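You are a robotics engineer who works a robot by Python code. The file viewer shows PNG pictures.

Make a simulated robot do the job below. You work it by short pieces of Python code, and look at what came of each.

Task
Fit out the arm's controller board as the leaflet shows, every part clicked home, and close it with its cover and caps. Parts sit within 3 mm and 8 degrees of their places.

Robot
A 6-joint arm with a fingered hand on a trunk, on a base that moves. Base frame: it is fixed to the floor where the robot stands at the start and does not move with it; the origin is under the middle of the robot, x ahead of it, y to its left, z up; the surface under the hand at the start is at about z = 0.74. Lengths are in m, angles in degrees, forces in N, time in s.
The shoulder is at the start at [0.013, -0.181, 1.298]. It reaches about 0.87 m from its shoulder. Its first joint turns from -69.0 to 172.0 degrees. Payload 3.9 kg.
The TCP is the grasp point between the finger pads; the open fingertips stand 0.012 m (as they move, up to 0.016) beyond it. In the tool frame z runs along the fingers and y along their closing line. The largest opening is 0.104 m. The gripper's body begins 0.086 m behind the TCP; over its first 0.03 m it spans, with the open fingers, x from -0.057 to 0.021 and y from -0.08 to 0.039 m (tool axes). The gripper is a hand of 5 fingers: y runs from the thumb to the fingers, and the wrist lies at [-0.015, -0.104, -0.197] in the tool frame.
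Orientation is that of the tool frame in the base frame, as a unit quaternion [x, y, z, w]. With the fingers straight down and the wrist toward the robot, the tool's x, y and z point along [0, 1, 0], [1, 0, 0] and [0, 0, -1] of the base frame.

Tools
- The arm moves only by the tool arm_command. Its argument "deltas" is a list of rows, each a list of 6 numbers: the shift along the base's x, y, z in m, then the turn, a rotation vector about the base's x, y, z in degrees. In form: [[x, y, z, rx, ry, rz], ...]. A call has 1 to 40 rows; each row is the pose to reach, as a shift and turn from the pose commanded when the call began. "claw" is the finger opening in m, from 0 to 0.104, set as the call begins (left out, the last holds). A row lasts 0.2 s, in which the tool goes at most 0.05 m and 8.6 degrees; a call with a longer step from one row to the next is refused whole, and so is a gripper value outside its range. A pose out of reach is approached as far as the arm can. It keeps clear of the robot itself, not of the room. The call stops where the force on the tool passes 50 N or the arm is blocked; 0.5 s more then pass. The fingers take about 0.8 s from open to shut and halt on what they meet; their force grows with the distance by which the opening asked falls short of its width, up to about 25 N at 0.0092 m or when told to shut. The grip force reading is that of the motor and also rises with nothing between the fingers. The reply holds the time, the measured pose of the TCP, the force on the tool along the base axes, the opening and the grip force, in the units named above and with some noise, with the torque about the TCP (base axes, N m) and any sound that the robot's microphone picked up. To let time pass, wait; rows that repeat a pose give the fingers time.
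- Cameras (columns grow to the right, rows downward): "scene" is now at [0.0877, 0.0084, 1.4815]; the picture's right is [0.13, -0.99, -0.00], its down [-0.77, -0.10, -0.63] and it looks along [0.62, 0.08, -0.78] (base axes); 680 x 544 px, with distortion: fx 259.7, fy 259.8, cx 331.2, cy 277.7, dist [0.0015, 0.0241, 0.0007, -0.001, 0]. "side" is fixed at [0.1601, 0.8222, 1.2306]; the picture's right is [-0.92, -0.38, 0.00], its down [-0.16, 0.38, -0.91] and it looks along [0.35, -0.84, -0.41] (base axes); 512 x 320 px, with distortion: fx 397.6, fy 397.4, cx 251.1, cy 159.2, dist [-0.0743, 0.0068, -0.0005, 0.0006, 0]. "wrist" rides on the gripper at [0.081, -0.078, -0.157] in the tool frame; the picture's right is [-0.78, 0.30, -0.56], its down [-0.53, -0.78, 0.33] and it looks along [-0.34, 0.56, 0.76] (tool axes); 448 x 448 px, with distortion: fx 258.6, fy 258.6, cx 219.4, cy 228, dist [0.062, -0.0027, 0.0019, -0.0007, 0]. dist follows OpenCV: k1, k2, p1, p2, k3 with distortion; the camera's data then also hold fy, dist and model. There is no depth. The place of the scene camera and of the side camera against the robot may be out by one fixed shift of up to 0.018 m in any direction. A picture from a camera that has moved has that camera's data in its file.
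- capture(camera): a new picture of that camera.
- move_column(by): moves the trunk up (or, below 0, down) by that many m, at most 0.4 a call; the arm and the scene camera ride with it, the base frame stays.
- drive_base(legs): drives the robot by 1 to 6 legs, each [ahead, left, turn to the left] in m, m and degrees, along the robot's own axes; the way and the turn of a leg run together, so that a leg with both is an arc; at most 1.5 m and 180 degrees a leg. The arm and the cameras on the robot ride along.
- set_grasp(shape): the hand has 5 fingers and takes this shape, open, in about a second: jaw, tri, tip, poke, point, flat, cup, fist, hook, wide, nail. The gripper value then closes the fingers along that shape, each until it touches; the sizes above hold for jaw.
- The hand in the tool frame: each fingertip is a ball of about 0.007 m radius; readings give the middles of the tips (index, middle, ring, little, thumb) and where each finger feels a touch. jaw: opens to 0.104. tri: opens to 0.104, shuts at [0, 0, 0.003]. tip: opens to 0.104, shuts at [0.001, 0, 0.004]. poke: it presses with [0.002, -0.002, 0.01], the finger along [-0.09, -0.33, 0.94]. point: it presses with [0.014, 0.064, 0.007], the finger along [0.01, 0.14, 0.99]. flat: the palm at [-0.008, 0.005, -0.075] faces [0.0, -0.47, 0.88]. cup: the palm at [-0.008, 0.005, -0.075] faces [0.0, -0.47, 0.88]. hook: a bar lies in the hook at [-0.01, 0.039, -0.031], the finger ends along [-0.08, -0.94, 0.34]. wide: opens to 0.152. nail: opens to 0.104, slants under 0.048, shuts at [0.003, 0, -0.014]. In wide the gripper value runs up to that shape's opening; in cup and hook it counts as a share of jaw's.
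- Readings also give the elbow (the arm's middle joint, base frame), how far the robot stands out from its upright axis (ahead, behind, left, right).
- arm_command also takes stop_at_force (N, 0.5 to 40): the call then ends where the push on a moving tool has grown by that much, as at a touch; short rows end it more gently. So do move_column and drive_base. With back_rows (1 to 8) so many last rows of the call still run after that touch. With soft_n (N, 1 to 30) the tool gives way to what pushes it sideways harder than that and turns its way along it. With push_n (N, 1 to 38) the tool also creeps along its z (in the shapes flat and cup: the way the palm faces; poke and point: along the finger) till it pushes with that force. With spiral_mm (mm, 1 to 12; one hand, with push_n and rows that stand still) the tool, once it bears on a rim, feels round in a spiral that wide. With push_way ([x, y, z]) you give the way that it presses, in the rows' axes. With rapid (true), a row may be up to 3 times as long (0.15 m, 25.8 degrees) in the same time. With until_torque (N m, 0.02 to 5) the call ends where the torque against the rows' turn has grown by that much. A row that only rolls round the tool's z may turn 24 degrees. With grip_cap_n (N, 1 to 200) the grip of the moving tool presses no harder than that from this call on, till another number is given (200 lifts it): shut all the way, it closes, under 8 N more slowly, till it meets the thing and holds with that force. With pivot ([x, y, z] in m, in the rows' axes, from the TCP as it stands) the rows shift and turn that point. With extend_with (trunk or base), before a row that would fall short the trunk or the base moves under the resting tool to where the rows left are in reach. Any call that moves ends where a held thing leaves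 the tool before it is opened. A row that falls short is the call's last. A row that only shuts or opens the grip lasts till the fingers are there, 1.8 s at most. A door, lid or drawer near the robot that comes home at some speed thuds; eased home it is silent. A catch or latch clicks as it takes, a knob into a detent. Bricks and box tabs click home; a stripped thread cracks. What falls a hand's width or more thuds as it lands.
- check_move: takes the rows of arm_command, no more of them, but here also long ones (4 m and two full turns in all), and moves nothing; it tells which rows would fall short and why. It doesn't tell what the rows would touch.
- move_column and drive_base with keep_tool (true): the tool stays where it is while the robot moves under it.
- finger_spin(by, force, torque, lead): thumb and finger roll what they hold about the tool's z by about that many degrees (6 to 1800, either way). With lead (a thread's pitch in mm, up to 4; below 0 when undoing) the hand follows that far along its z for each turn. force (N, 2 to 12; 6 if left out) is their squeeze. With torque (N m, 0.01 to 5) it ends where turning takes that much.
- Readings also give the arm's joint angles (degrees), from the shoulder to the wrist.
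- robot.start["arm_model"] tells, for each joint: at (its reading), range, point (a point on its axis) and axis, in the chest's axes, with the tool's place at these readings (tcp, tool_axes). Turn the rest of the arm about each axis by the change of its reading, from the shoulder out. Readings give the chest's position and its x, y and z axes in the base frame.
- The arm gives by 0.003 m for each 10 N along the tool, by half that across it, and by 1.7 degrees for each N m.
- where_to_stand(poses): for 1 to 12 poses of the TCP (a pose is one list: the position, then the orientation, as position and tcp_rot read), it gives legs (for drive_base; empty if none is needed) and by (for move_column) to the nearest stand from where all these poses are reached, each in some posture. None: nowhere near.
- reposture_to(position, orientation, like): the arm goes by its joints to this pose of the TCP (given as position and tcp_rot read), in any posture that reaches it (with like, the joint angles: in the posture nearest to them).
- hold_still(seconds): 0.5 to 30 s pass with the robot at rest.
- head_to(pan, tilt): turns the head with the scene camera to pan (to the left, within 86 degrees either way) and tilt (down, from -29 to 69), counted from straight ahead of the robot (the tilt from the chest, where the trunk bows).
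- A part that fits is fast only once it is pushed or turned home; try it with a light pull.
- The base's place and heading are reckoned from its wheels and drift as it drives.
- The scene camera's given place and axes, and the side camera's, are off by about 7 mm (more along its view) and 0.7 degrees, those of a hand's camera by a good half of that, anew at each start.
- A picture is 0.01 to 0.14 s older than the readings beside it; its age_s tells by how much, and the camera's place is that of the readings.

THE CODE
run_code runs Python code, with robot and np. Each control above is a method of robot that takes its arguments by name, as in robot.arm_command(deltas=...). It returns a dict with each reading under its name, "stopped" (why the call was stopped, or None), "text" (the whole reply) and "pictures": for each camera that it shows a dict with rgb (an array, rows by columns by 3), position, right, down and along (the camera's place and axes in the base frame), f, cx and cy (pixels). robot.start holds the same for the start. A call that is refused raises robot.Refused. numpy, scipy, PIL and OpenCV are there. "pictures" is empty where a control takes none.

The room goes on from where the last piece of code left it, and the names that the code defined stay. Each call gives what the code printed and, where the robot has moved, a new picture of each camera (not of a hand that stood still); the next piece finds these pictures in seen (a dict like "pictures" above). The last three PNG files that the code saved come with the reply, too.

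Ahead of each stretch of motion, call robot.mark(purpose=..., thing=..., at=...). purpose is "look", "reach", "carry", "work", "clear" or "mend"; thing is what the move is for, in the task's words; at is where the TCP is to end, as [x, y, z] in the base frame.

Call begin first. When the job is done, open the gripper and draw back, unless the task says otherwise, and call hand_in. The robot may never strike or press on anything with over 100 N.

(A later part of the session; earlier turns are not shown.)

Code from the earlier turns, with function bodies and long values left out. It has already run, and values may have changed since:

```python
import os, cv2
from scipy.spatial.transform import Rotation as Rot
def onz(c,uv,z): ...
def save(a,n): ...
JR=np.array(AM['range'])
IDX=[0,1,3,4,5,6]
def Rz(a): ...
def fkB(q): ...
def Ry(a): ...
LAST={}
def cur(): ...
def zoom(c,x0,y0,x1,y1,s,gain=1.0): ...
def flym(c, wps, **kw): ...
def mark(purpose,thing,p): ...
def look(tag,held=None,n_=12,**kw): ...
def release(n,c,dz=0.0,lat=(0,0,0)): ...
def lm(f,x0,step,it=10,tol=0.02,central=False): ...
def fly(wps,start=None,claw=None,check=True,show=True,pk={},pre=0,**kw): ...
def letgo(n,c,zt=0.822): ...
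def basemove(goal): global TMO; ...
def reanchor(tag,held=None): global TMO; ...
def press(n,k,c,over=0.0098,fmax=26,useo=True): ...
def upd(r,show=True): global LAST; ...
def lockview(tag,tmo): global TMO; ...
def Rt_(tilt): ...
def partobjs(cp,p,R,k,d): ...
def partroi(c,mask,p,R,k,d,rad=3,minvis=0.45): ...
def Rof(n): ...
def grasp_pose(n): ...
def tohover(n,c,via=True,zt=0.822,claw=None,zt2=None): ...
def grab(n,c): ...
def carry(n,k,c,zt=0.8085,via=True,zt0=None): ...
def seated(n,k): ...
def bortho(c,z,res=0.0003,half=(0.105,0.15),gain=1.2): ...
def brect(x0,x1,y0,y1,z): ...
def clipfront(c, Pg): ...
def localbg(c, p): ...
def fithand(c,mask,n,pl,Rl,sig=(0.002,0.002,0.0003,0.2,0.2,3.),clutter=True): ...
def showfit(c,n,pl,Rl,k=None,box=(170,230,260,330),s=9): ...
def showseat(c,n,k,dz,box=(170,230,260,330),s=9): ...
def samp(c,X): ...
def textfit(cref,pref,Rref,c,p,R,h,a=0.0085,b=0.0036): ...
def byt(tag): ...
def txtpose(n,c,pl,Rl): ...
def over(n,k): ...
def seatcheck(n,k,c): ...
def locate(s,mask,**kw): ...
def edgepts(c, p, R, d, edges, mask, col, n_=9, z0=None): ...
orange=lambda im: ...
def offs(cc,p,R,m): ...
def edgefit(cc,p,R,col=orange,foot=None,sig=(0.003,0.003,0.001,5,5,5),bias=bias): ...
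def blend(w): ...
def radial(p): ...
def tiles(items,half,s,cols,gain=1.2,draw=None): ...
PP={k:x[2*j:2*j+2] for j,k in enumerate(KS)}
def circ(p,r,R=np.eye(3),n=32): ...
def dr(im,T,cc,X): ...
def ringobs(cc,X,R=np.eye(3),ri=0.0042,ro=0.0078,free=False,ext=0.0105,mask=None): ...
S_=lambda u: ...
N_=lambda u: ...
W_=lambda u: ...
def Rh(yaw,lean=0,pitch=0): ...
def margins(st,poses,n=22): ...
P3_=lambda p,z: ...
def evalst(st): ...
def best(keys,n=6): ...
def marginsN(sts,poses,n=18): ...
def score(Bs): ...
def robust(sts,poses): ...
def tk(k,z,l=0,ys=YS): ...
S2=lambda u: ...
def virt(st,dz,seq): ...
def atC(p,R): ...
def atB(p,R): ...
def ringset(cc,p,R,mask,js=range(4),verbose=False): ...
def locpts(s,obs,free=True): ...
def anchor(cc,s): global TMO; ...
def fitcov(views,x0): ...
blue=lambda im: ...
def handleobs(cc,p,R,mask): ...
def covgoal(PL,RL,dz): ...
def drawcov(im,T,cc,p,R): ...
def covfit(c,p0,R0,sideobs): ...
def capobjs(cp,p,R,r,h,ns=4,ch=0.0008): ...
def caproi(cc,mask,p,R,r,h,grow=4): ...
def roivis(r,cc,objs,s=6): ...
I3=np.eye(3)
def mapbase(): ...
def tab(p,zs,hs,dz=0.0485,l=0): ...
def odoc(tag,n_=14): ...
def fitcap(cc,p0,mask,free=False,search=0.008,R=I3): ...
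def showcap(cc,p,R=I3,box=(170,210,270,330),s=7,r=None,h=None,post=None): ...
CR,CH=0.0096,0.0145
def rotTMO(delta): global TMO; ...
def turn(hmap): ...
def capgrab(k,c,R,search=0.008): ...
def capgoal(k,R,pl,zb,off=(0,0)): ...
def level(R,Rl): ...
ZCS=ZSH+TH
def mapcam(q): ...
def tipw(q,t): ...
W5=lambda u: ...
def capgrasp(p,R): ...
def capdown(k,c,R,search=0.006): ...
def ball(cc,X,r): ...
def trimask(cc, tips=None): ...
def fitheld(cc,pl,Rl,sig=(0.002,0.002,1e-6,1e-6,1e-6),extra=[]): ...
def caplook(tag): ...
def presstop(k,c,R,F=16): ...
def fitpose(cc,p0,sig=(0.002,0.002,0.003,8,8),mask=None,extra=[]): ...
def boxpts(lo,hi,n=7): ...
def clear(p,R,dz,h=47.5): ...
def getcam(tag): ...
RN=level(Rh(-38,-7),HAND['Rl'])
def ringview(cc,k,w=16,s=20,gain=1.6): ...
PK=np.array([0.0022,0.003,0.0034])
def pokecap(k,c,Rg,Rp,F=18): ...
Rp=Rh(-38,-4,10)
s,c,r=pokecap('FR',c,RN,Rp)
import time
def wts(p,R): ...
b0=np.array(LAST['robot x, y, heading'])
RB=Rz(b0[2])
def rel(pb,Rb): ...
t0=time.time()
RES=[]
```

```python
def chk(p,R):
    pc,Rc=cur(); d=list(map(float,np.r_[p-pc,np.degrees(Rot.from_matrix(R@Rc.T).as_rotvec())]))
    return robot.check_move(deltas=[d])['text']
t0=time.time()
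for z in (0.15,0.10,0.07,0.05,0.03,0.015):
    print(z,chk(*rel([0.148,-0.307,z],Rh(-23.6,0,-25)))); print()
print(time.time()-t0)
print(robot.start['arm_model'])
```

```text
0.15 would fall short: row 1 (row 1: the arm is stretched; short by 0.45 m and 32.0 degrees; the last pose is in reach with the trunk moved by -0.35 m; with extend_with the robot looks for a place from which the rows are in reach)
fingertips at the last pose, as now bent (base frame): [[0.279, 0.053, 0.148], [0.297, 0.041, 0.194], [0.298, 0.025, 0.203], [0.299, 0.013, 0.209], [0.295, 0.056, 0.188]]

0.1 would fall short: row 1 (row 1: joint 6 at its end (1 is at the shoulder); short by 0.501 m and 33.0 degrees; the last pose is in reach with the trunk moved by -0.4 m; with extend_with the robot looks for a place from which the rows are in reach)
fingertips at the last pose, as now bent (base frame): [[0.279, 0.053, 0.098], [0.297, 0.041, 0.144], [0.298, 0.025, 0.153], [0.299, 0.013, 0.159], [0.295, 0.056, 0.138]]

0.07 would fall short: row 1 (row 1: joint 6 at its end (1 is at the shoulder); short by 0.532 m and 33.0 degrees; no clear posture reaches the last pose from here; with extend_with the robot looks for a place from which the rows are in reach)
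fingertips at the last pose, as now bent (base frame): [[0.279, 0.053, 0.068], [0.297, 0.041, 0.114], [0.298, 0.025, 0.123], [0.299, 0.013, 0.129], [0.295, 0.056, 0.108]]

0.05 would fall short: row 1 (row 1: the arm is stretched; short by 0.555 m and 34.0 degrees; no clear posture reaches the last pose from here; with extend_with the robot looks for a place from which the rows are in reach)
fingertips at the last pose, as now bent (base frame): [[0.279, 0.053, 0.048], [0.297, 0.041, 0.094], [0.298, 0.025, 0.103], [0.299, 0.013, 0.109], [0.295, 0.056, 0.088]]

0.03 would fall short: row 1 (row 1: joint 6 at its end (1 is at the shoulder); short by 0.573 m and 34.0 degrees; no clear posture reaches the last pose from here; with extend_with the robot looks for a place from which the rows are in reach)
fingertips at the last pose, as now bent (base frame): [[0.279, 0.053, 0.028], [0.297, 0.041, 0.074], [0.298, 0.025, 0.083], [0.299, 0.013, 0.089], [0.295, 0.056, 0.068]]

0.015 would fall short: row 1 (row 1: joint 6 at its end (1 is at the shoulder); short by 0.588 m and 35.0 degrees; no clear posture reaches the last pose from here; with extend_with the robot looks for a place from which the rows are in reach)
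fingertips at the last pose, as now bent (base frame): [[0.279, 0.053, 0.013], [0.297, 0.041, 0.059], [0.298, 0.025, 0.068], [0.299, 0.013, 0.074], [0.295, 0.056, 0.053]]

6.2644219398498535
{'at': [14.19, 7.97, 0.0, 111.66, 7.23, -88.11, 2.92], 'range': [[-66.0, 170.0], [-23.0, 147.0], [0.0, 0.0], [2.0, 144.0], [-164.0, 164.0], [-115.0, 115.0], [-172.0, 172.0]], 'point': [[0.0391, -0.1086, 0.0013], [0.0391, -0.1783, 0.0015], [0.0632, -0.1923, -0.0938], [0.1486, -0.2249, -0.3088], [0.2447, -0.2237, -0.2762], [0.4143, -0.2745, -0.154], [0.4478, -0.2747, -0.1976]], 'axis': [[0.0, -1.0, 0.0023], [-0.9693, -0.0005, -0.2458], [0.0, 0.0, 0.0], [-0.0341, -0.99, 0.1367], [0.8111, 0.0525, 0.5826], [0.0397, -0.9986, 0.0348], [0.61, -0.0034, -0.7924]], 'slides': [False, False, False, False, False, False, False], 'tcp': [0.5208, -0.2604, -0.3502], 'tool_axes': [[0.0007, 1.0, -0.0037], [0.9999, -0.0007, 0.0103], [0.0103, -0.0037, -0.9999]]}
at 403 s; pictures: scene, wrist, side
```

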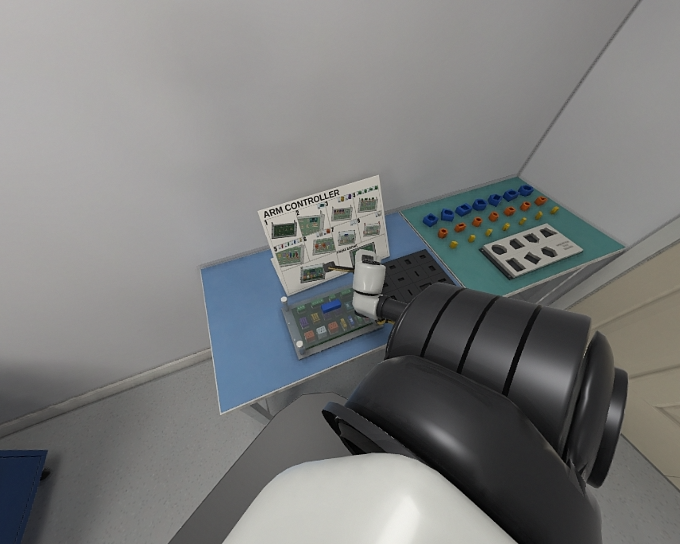

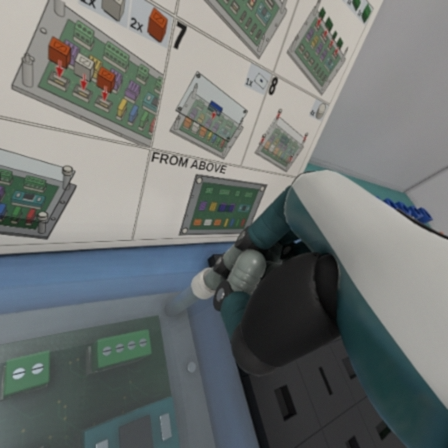

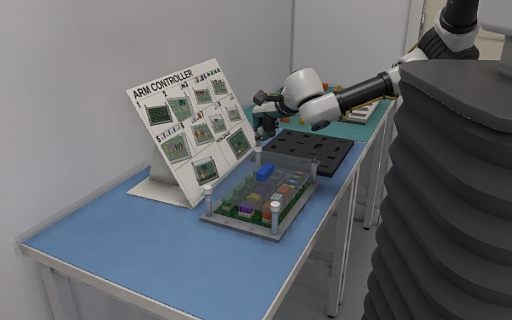

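```python
from scipy.optimize import minimize
cpO=np.array(LAST['chest position']); cRO=np.array(LAST['chest axes']).T
def fk1(q):
    a,b,P,J=fkB(np.array(q,float)[None]); return a[0],b[0],P[0]
print(JR[IDX])
# stretched arm, hanging 12 deg out to the right; hand in line
for q in ([0,12,8,0,-20,0],[0,12,8,90,-20,-90],[10,12,3,0,20,0]):
    a,b,P=fk1(q); print(q,np.round(a,3),round(np.linalg.norm(a-[0.0391,-0.1783,0.0015]),4),np.round(b,2).tolist())
res=minimize(lambda q:-np.linalg.norm(fk1(np.r_[0,12,q])[0]-[0.0391,-0.1783,0.0015]),[10,10,5,10],method='Nelder-Mead'); print(res.x,res.fun)
G=[(q4,q5,q6) for q4 in range(2,40,2) for q5 in range(-160,161,20) for q6 in range(-40,41,4)]
Qs=np.array([[0,12,g[0],g[1],g[2],0] for g in G],float); a,b,P,J=fkB(Qs); d=np.linalg.norm(a-[0.0391,-0.1783,0.0015],axis=1); i=np.argsort(-d)[:8]; print(Qs[i],d[i])
```

```text
[[ -66.  170.]
 [ -23.  147.]
 [   2.  144.]
 [-164.  164.]
 [-115.  115.]
 [-172.  172.]]
[0, 12, 8, 0, -20, 0] [ 0.002 -0.401 -0.813] 0.8457 [[0.0, 0.66, -0.75], [0.98, -0.16, -0.14], [-0.21, -0.74, -0.64]]
[0, 12, 8, 90, -20, -90] [ 0.014 -0.269 -0.847] 0.8539 [[-0.05, 0.87, -0.49], [0.99, 0.11, 0.09], [0.13, -0.48, -0.87]]
[10, 12, 3, 0, 20, 0] [ 0.251 -0.403 -0.797] 0.856 [[0.04, 1.0, -0.07], [0.98, -0.05, -0.2], [-0.21, -0.06, -0.98]]
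[  19.0844   90.0062    0.0445 -112.7883] -0.8716596756231467
[[  0.  12.  14.  80.   8.   0.]
 [  0.  12.  12.  80.   8.   0.]
 [  0.  12.  14. 100.  12.   0.]
 [  0.  12.  12. 100.  12.   0.]
 [  0.  12.  14. 100.   8.   0.]
 [  0.  12.  12. 100.   8.   0.]
 [  0.  12.  16.  80.   8.   0.]
 [  0.  12.  14. 120.  12.   0.]] [0.8641 0.8641 0.8641 0.864  0.864  0.8639 0.8639 0.8639]
at 403 s; pictures: none, as the robot has not moved
```

```python
SH=np.array([0.0391,-0.1783,0.0015])
def short(t): return t.split('\n')[0][t.find('degrees;')+8 if 'degrees;' in t else 0:][:110]
q0=np.array([-4,14,19,90,0,-112.]); a,b,P=fk1(q0); u=(a-SH)/np.linalg.norm(a-SH); print(a,u,np.round(b,2))
for ex in (-0.02,-0.004,0.0,0.003,0.006,0.012):
    print(ex,short(chk(cpO+cRO@(a+ex*u),cRO@b)))
```

```text
[ 0.0582 -0.3896 -0.8439] [ 0.0219 -0.2424 -0.9699] [[-0.38  0.87 -0.33]
 [ 0.87  0.21 -0.45]
 [-0.32 -0.45 -0.83]]
-0.02  the last pose is in reach with the trunk moved by -0.05 m; with extend_with the robot looks for a place from 
-0.004  another posture of the arm reaches the last pose; with extend_with the robot looks for a place from which the
0.0  another posture of the arm reaches the last pose; with extend_with the robot looks for a place from which the
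0.003  the last pose is in reach with the trunk moved by -0.05 m; with extend_with the robot looks for a place from 
0.006  the last pose is in reach with the trunk moved by -0.1 m; with extend_with the robot looks for a place from w
0.012  the last pose is in reach with the trunk moved by -0.1 m; with extend_with the robot looks for a place from w
at 403 s; pictures: scene, wrist, side
```

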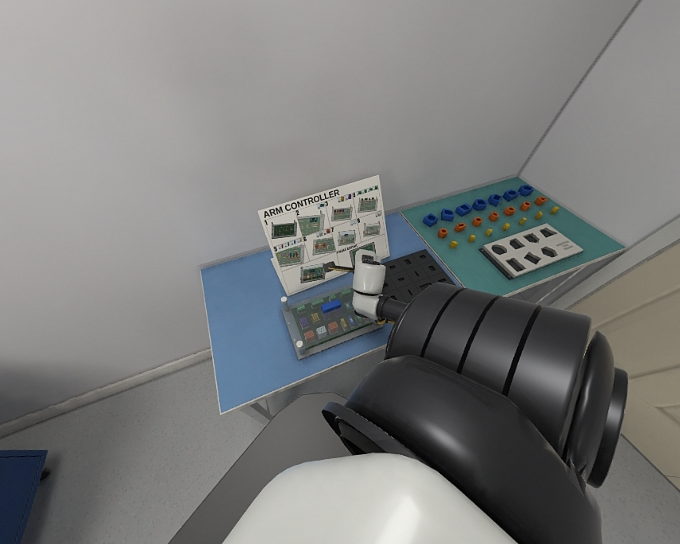

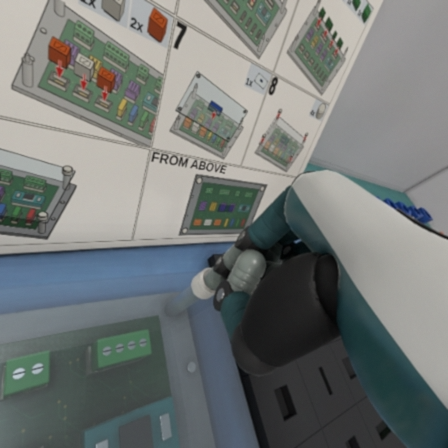

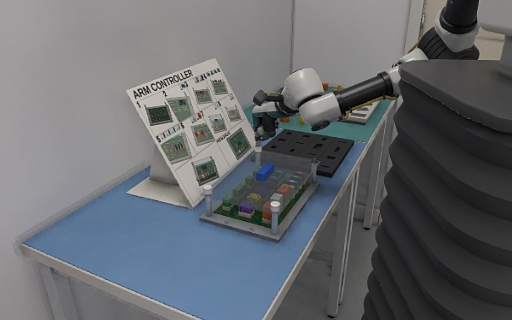

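```python
import io,contextlib
def chest_at(by,k=1.9/0.105,L=0.374):
    be=np.radians(k*(-by+0.015-0.008)); cp=cpO+RB@[L*np.sin(be),0,0]+[0,0,by]; return cp,cRO@Ry(np.degrees(be))
cp4,cR4=chest_at(-0.4); print(RB.T@(cp4+cR4@SH-[b0[0],b0[1],0]))
def okq(p,R):
    t=chk(p,R).split('\n')[0]; return ('trunk moved' in t or 'another posture' in t or t.startswith('every')),t
t0=time.time()
for q1,q2 in ((5,20),(45,15),(-30,20)):
    q0=np.array([q1,q2,19,90,0,-112.]); a,b,P=fk1(q0); u=(a-SH)/np.linalg.norm(a-SH); out=[]
    for ex in (-0.02,-0.01,-0.005,0.0,0.005,0.01,0.02):
        ok,t=okq(cp4+cR4@(a+ex*u),cR4@b); out.append((ex,t[t.find('moved by')+9:][:5] if 'moved by' in t else ('P' if ok else '-')))
    print(q1,q2,'dir',np.round(RB.T@cR4@u,2),'tcp',np.round(RB.T@(cp4+cR4@a-[b0[0],b0[1],0]),3),out)
print(time.time()-t0)
```

```text
[ 0.056  -0.1865  0.9345]
5 20 dir [ 0.05 -0.34 -0.94] tcp [ 0.101 -0.482  0.116] [(-0.02, '-0.4 '), (-0.01, '-0.4 '), (-0.005, '-'), (0.0, '-'), (0.005, '-'), (0.01, '-'), (0.02, '-')]
45 15 dir [ 0.66 -0.25 -0.71] tcp [ 0.63  -0.409  0.318] [(-0.02, '-0.4 '), (-0.01, '-0.4 '), (-0.005, '-0.4 '), (0.0, '-0.4 '), (0.005, '-0.4 '), (0.01, '-0.4 '), (0.02, '-0.3;')]
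-30 20 dir [-0.5  -0.34 -0.8 ] tcp [-0.377 -0.483  0.238] [(-0.02, '-0.4 '), (-0.01, '-0.4 '), (-0.005, '-'), (0.0, '-'), (0.005, '-'), (0.01, '-'), (0.02, '-')]
15.17826247215271
at 403 s; pictures: scene, wrist, side
```

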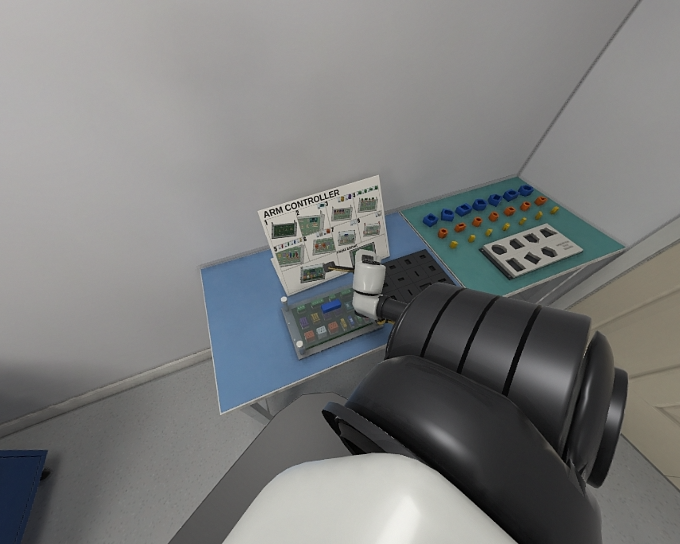

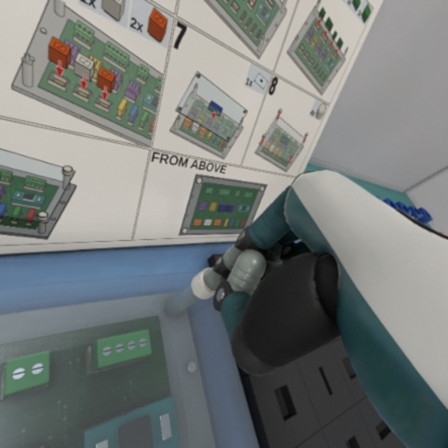

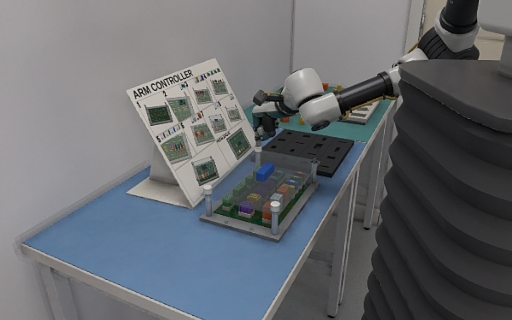

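```python
q0=np.array([45,15,19,90,0,-112.]); a,b,P=fk1(q0); u=(a-SH)/np.linalg.norm(a-SH)
for ex in (-0.02,0.0,0.01,0.02,0.04,0.08):
    print(ex,np.round(RB.T@(cp4+cR4@(a+ex*u)-[b0[0],b0[1],0]),3),okq(cp4+cR4@(a+ex*u),cR4@b)[1])
```

```text
-0.02 [ 0.617 -0.404  0.332] would fall short: row 1 (row 1: joint 3 at its end (1 is at the shoulder); short by 0.382 m and 47.0 degrees; the last pose is in reach with the trunk moved by -0.4 m; with extend_with the robot looks for a place from which the rows are in reach)
0.0 [ 0.63  -0.409  0.318] would fall short: row 1 (row 1: joint 3, 6 at its end (1 is at the shoulder); short by 0.401 m and 48.0 degrees; the last pose is in reach with the trunk moved by -0.4 m; with extend_with the robot looks for a place from which the rows are in reach)
0.01 [ 0.637 -0.411  0.311] would fall short: row 1 (row 1: the arm is stretched; short by 0.413 m and 48.0 degrees; the last pose is in reach with the trunk moved by -0.4 m; with extend_with the robot looks for a place from which the rows are in reach)
0.02 [ 0.643 -0.414  0.303] would fall short: row 1 (row 1: the arm is stretched; short by 0.422 m and 49.0 degrees; no clear posture reaches the last pose from here; it does with the base 0.45 m ahead and 0.0 to the left and the trunk moved by -0.3; with extend_with the robot looks for a place from which the rows are in reach)
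0.04 [ 0.657 -0.419  0.289] would fall short: row 1 (row 1: joint 3, 6 at its end (1 is at the shoulder); short by 0.44 m and 49.0 degrees; no clear posture reaches the last pose from here; with extend_with the robot looks for a place from which the rows are in reach)
0.08 [ 0.683 -0.429  0.261] would fall short: row 1 (row 1: joint 3 at its end (1 is at the shoulder); short by 0.478 m and 51.0 degrees; no clear posture reaches the last pose from here; with extend_with the robot looks for a place from which the rows are in reach)
at 403 s; pictures: scene, wrist, side
```

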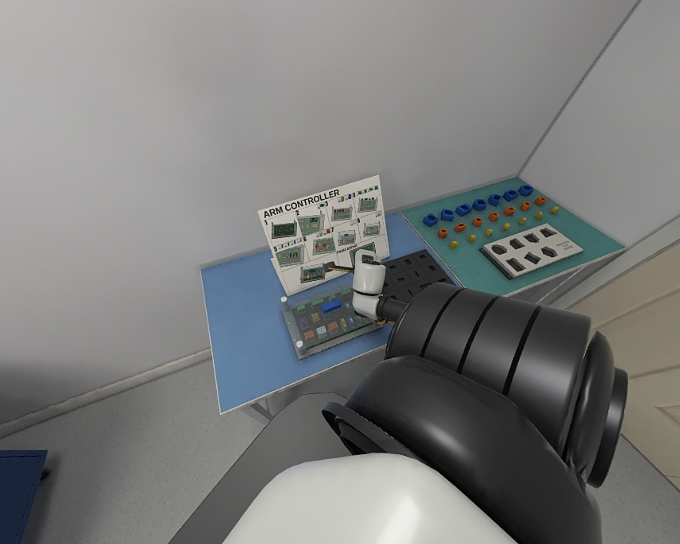

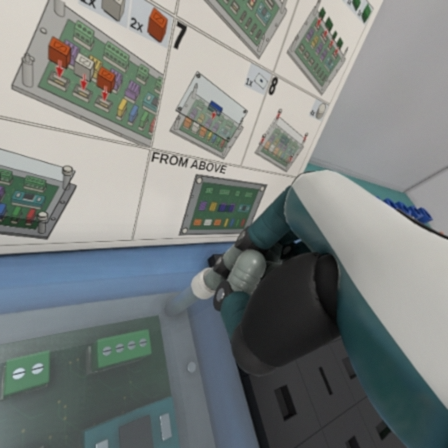

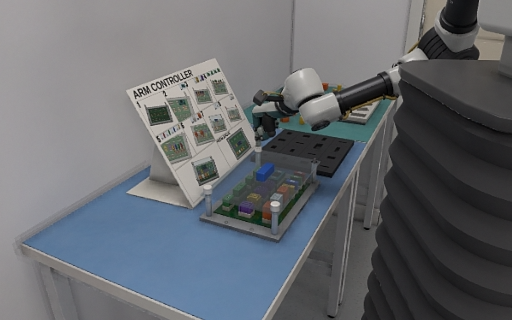

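```python
def avgcam(name,n=10):
    fr=[]
    for i in range(n):
        p_=robot.capture(camera=name); p_=p_['pictures'][name] if 'pictures' in p_ else p_; fr.append(p_['rgb'].astype(np.float32))
    p_=dict(p_); p_['f32']=np.mean(fr,0); p_['rgb']=np.uint8(np.clip(p_['f32'],0,255)); return p_
scA=mapcam(avgcam('scene'))
im,T=zoom(scA,400,165,640,300,5,1.1); save(im,'a.png')
im,T=zoom(scA,0,340,330,544,3.5,1.3); save(im,'b.png')
sdA=avgcam('side'); im,T=zoom(sdA,230,60,420,320,4,1.3); save(im,'c.png')
```

```text
at 403 s; pictures: a.png, b.png, c.png
```

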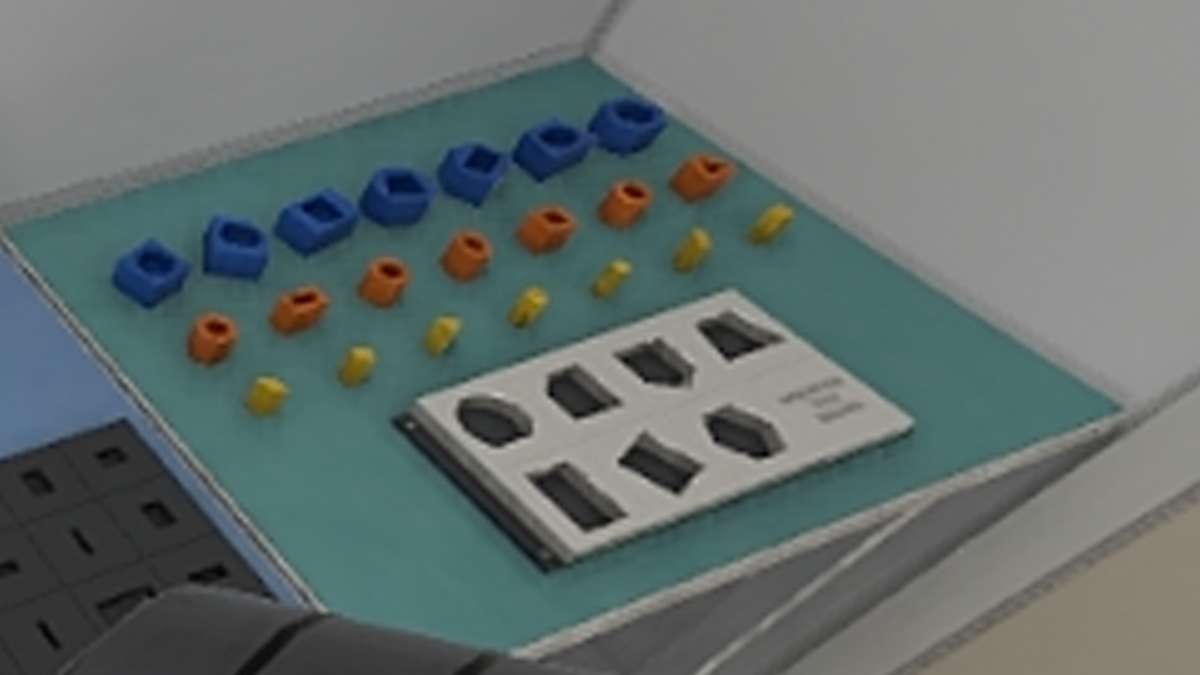

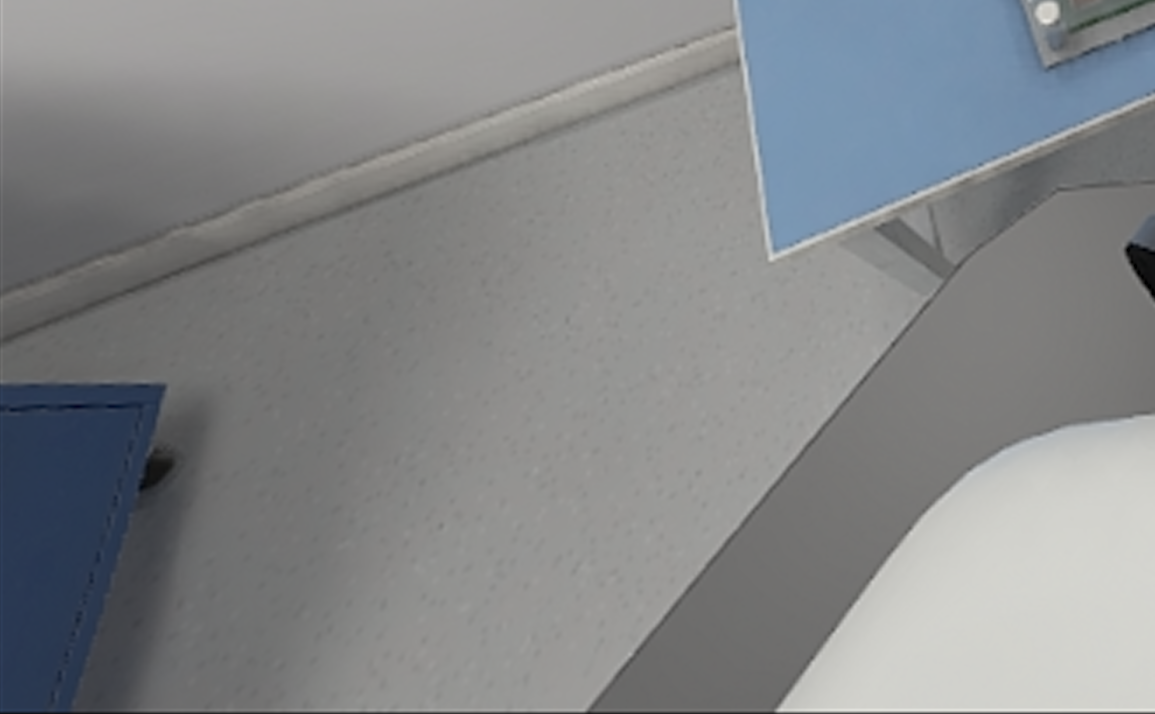

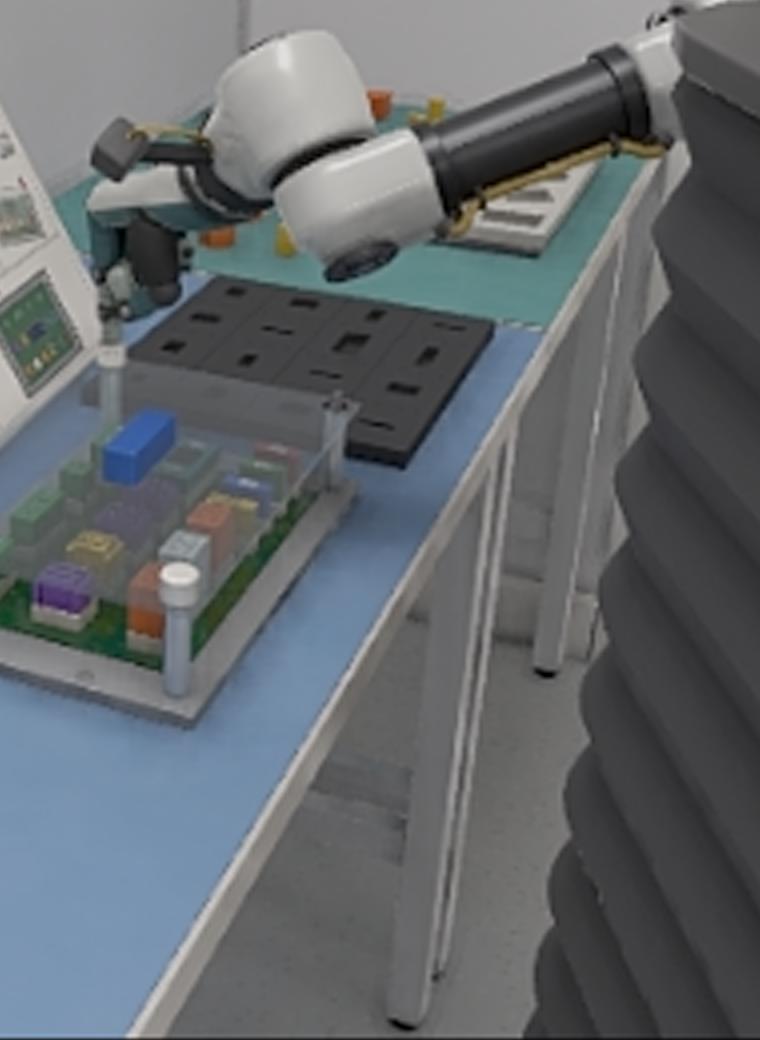

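```python
for uv in ([168,543],[215,488],[270,420],[303,394],[0,543],[0,452],[47,451],[22,543],[50,470]):
    print(uv,np.round(onz(scA,np.array(uv,float),0.)[:2],3))
print(scA['position'])
c_=[k for k,v in globals().items() if isinstance(v,dict) and 'rgb' in v and getattr(v['rgb'],'shape',(0,))[0]==544]; print(c_)
cl=[getcam(t) for t in ('c4 closed','lost','lost2','c2 high')]
save(np.vstack([np.hstack([x['rgb'] for x in cl[:2]]),np.hstack([x['rgb'] for x in cl[2:]])]),'a.png')
for x in cl: print(np.round(x['pt'],3),np.round(x['position'],3),np.round(x['along'],2))
```

```text
[168, 543] [0.203 0.913]
[215, 488] [0.278 0.718]
[270, 420] [0.414 0.412]
[303, 394] [0.447 0.212]
[0, 543] [0.542 1.446]
[0, 452] [0.904 1.525]
[47, 451] [0.803 1.359]
[22, 543] [0.498 1.382]
[50, 470] [0.712 1.337]
[0.0955 0.22   1.5188]
['C0', 'C1', 'sn', 'sm', 'sn2', 'sn3', 'scn', 'scA']
[0.711 0.324 0.755] [0.655 0.414 0.904] [ 0.48 -0.44 -0.76]
[0.406 0.163 0.854] [0.356 0.257 1.003] [ 0.45 -0.47 -0.76]
[0.406 0.163 0.854] [0.356 0.257 1.003] [ 0.45 -0.47 -0.76]
[0.783 0.21  0.875] [0.734 0.305 1.024] [ 0.44 -0.48 -0.76]
at 403 s; pictures: a.png
```

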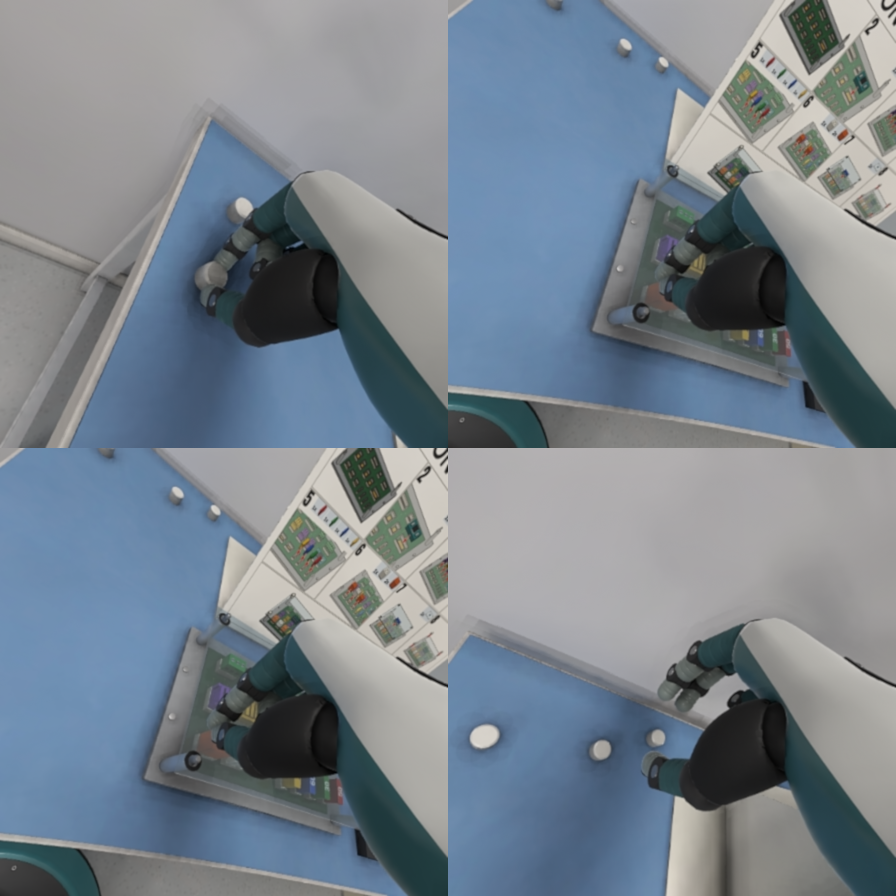

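```python
ims=[]
for k in ('sn','sm','sn2','sn3'):
    v=globals()[k]; print(k,np.round(v['position'],3),np.round(v['along'],2),v.get('age_s')); ims.append(zoom(v,130,330,330,544,3,1.3)[0])
save(np.vstack([np.hstack(ims[:2]),np.hstack(ims[2:])]),'a.png')
```

```text
sn [0.108 0.254 1.526] [ 0.59 -0.01 -0.81] 0.019
sm [0.107 0.255 1.526] [ 0.59 -0.02 -0.81] 0.02
sn2 [0.108 0.254 1.526] [ 0.59 -0.01 -0.81] 0.02
sn3 [0.108 0.254 1.526] [ 0.59 -0.01 -0.81] 0.02
at 403 s; pictures: a.png
```

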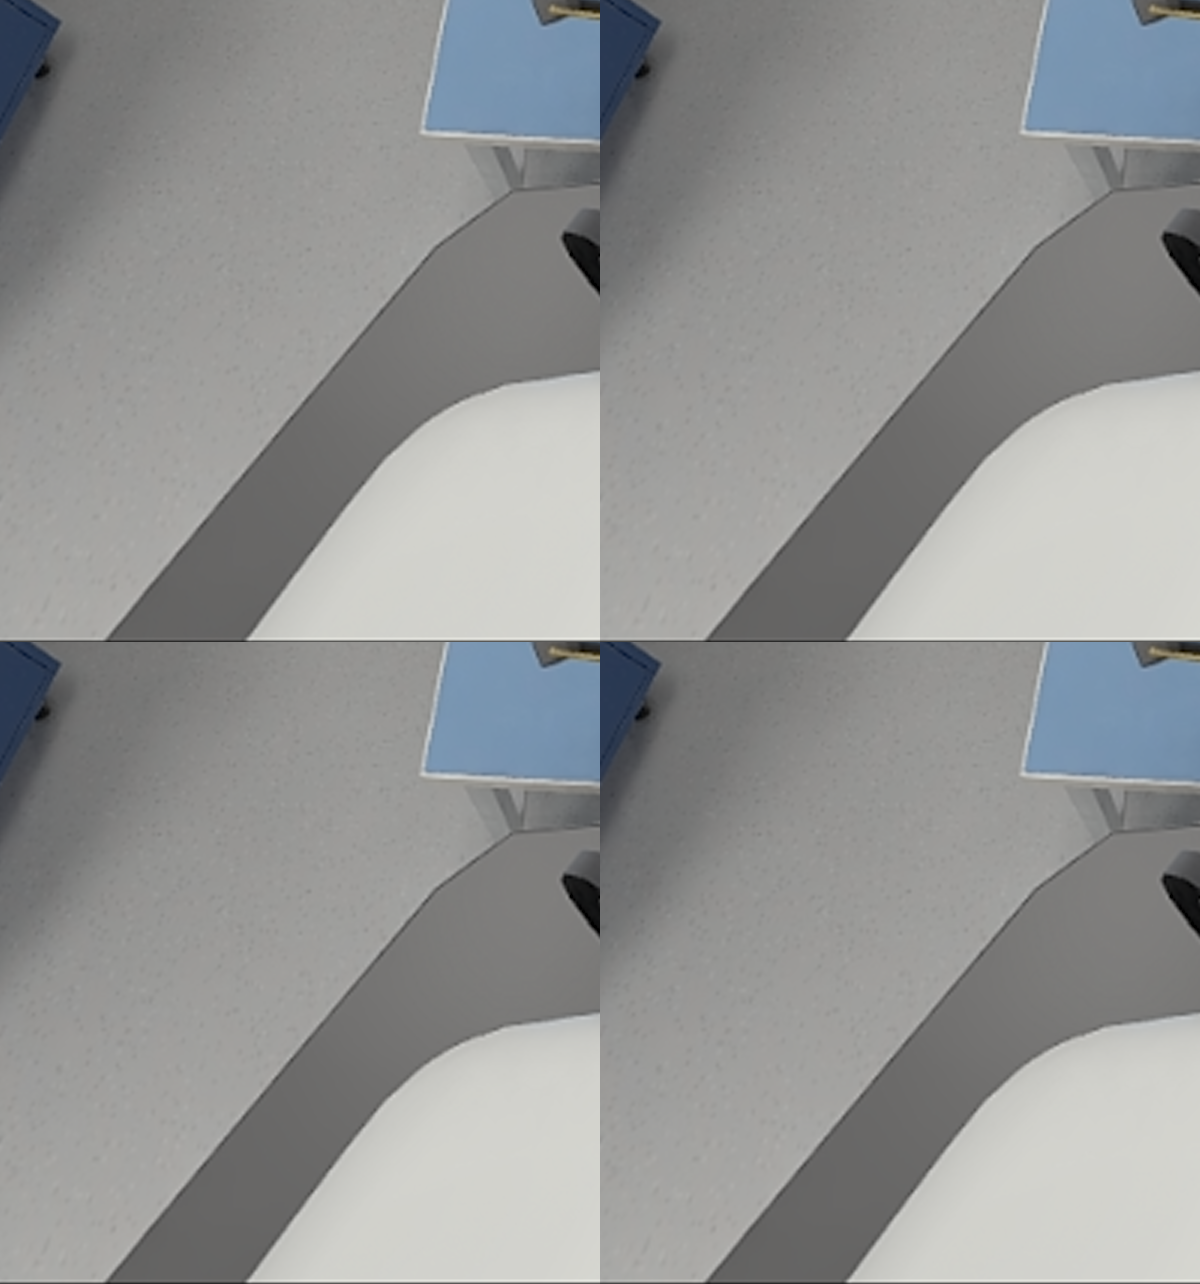

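```python
mb=mapbase()
for p in ([0.36,0.05,0.95],[0.38,0.08,0.95],[0.40,0.10,0.95],[0.36,0.0,0.95]):
    print(p,marginsN([(mb[0],mb[1],mb[2],0.0435)],[(np.array(p),Rh(y,0,pt)) for y in (-20,-5,10) for pt in (0,10)],35).round())
```

```text
[0.36, 0.05, 0.95] [[  1.   4.   1.   4. -50. -50.]]
[0.38, 0.08, 0.95] [[4. 6. 2. 4. 2. 5.]]
[0.4, 0.1, 0.95] [[ 7. -7.  4.  5.  3.  4.]]
[0.36, 0.0, 0.95] [[-50.   2. -50. -50. -50. -50.]]
at 403 s; pictures: none, as the robot has not moved
```

```python
for p in ([0.44,0.08,0.92],[0.47,0.10,0.92],[0.48,0.15,0.92],[0.46,0.05,0.90],[0.46,0.2,0.92]):
    print(p,marginsN([(mb[0],mb[1],mb[2],0.0435)],[(np.array(p),Rh(y,0,pt)) for y in (-20,-5,10,25) for pt in (-10,0,10)],35).round())
```

```text
[0.44, 0.08, 0.92] [[16. 16. 18. 15. 14. 15. 14. 13. 15. 14. 14. 17.]]
[0.47, 0.1, 0.92] [[20. 21. 22. 20. 18. 19. 19. 17. 17. 19. 17. 18.]]
[0.48, 0.15, 0.92] [[ 20.   3. -14.  22.  22.  11.  23.  20.  19.  22.  19.  18.]]
[0.46, 0.05, 0.9] [[22. 21. 23. 21. 20. 21. 21. 20. 22. 21. 21. 15.]]
[0.46, 0.2, 0.92] [[-24. -44. -59. -12. -29. -43.   3.  -6. -14.  21.  18.  16.]]
at 403 s; pictures: none, as the robot has not moved
```

```python
PH=np.array([0.46,0.09,0.92]); RHm=Rh(5,0,-8); mark('clear','cap',PH)
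r=flym(c,[(c['pt']+[0,0,0.035],Rp),(PH,RHm)])
mark('look','dropped cap',PH)
r=upd(robot.head_to(pan=70,tilt=56))
s,c=caplook('back'); anchor(c,s)
scB=mapcam(avgcam('scene')); im,T=zoom(scB,0,0,680,544,2,1.2); save(im,'a.png')
```

```text
t 405.3 [0.463, 0.0995, 0.9188] F [0.6, 0.3, -0.5] gap 0.0 0.1
t 407.7 [0.4626, 0.0992, 0.9184] F [0.0, -0.3, 0.2] gap 0.0 0.0
 loc back tcp [0.4567 0.0906 0.9193] rot [-0.37  8.13 10.61] corr [-1.4 -0.   0.7] [-0.06  0.01  0.13] nL 22 eL 0.04 nS 0 eS None
 TMO [-0.0083  0.0019 -1.3556]
at 408 s; pictures: scene, wrist, side, a.png
```

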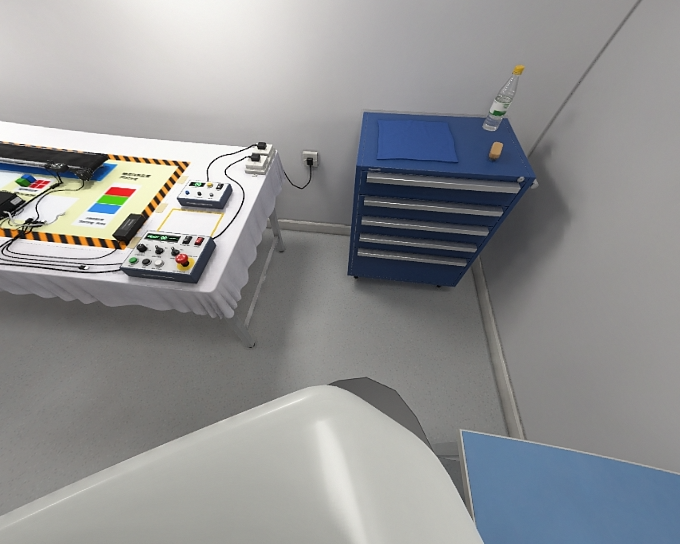

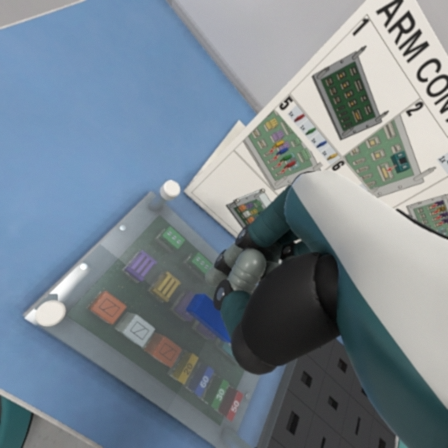

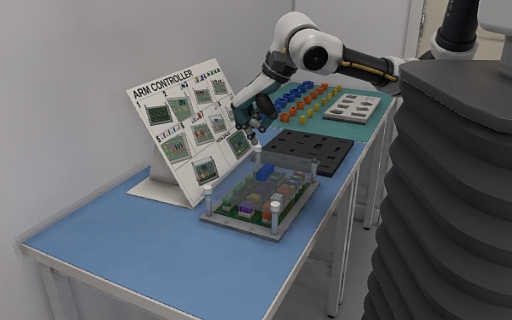

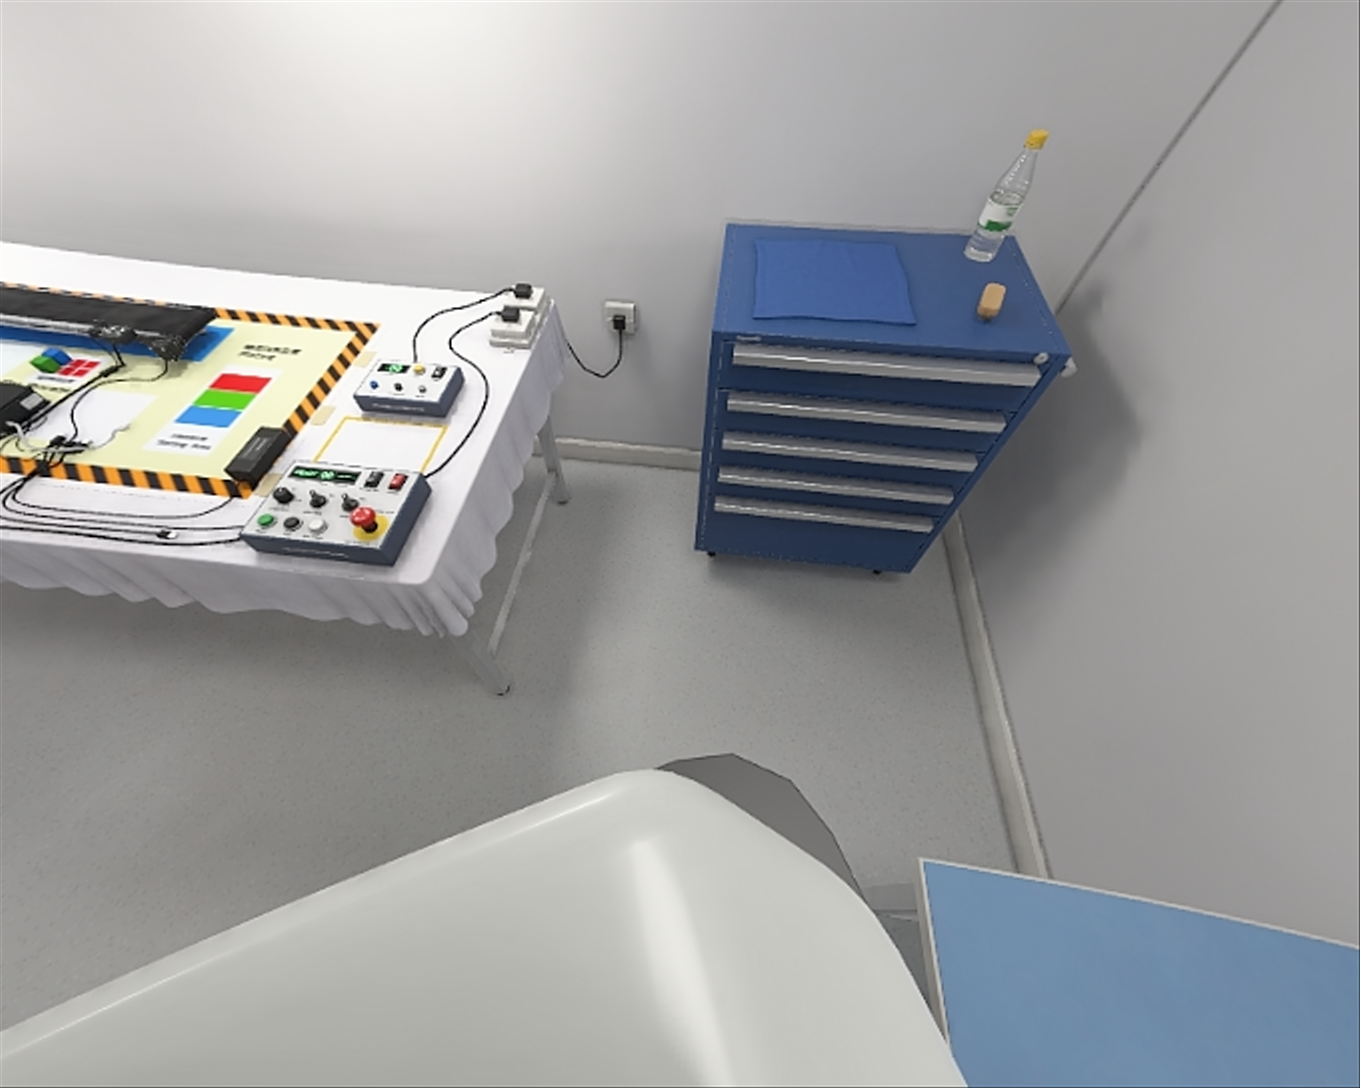

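```python
scB=mapcam(avgcam('scene',24))
def hp(cc,box,s=4,g=8):
    f=cc['f32'].mean(2); d=cv2.GaussianBlur(f,(0,0),0.7)-cv2.GaussianBlur(f,(0,0),5); v=np.uint8(np.clip(128+g*d,0,255))[box[1]:box[3],box[0]:box[2]]
    return cv2.resize(np.dstack([v]*3),None,fx=s,fy=s,interpolation=cv2.INTER_CUBIC)
save(hp(scB,(220,210,540,460),4),'a.png'); save(hp(scB,(0,280,320,530),4),'b.png')
for uv in ([0,514],[160,445],[320,385],[365,377],[410,410],[435,450],[252,347],[348,275],[456,286],[283,251],[350,235]): print(uv,np.round(onz(scB,np.array(uv,float),0.)[:2],3))
```

```text
[0, 514] [-1.342  0.152]
[160, 445] [-0.821  0.364]
[320, 385] [-0.064  0.66 ]
[365, 377] [0.185 0.711]
[410, 410] [0.414 0.556]
[435, 450] [0.511 0.39 ]
[252, 347] [-0.483  0.857]
[348, 275] [0.088 1.402]
[456, 286] [0.832 1.339]
[283, 251] [-0.406  1.605]
[350, 235] [0.102 1.79 ]
at 408 s; pictures: a.png, b.png
```

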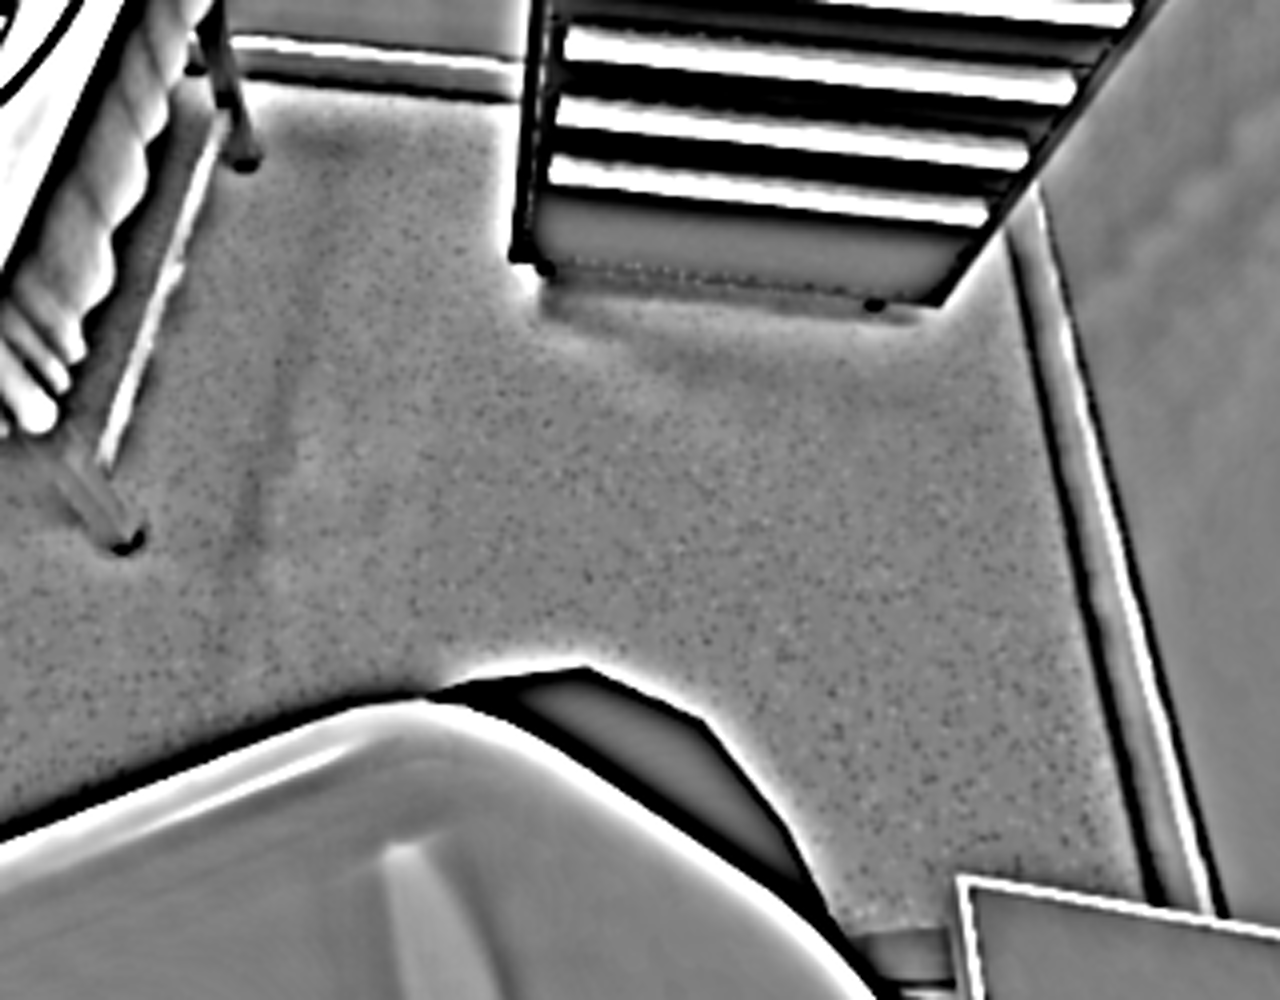

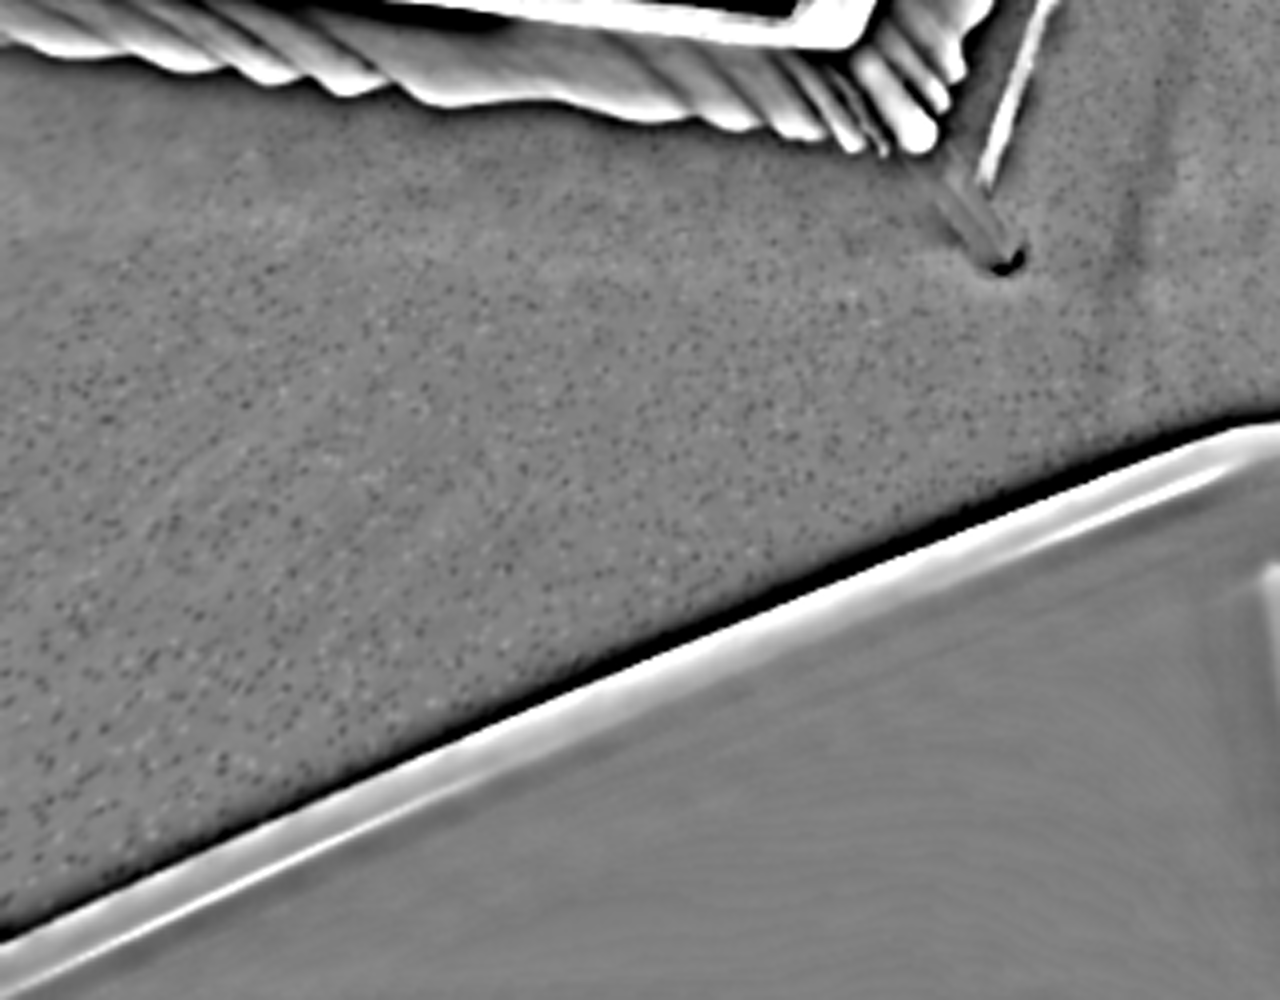

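```python
a=zoom(scB,245,257,285,297,14,1.3)[0]; b=zoom(scB,475,341,515,381,14,1.3)[0]; save(np.hstack([a,b]),'a.png')
print(onz(scB,np.array([265.,277.5]),0.01),onz(scB,np.array([494.,361]),0.01))
```

```text
[-0.4942  1.3518  0.01  ] [0.9245 0.8289 0.01  ]
at 408 s; pictures: a.png
```

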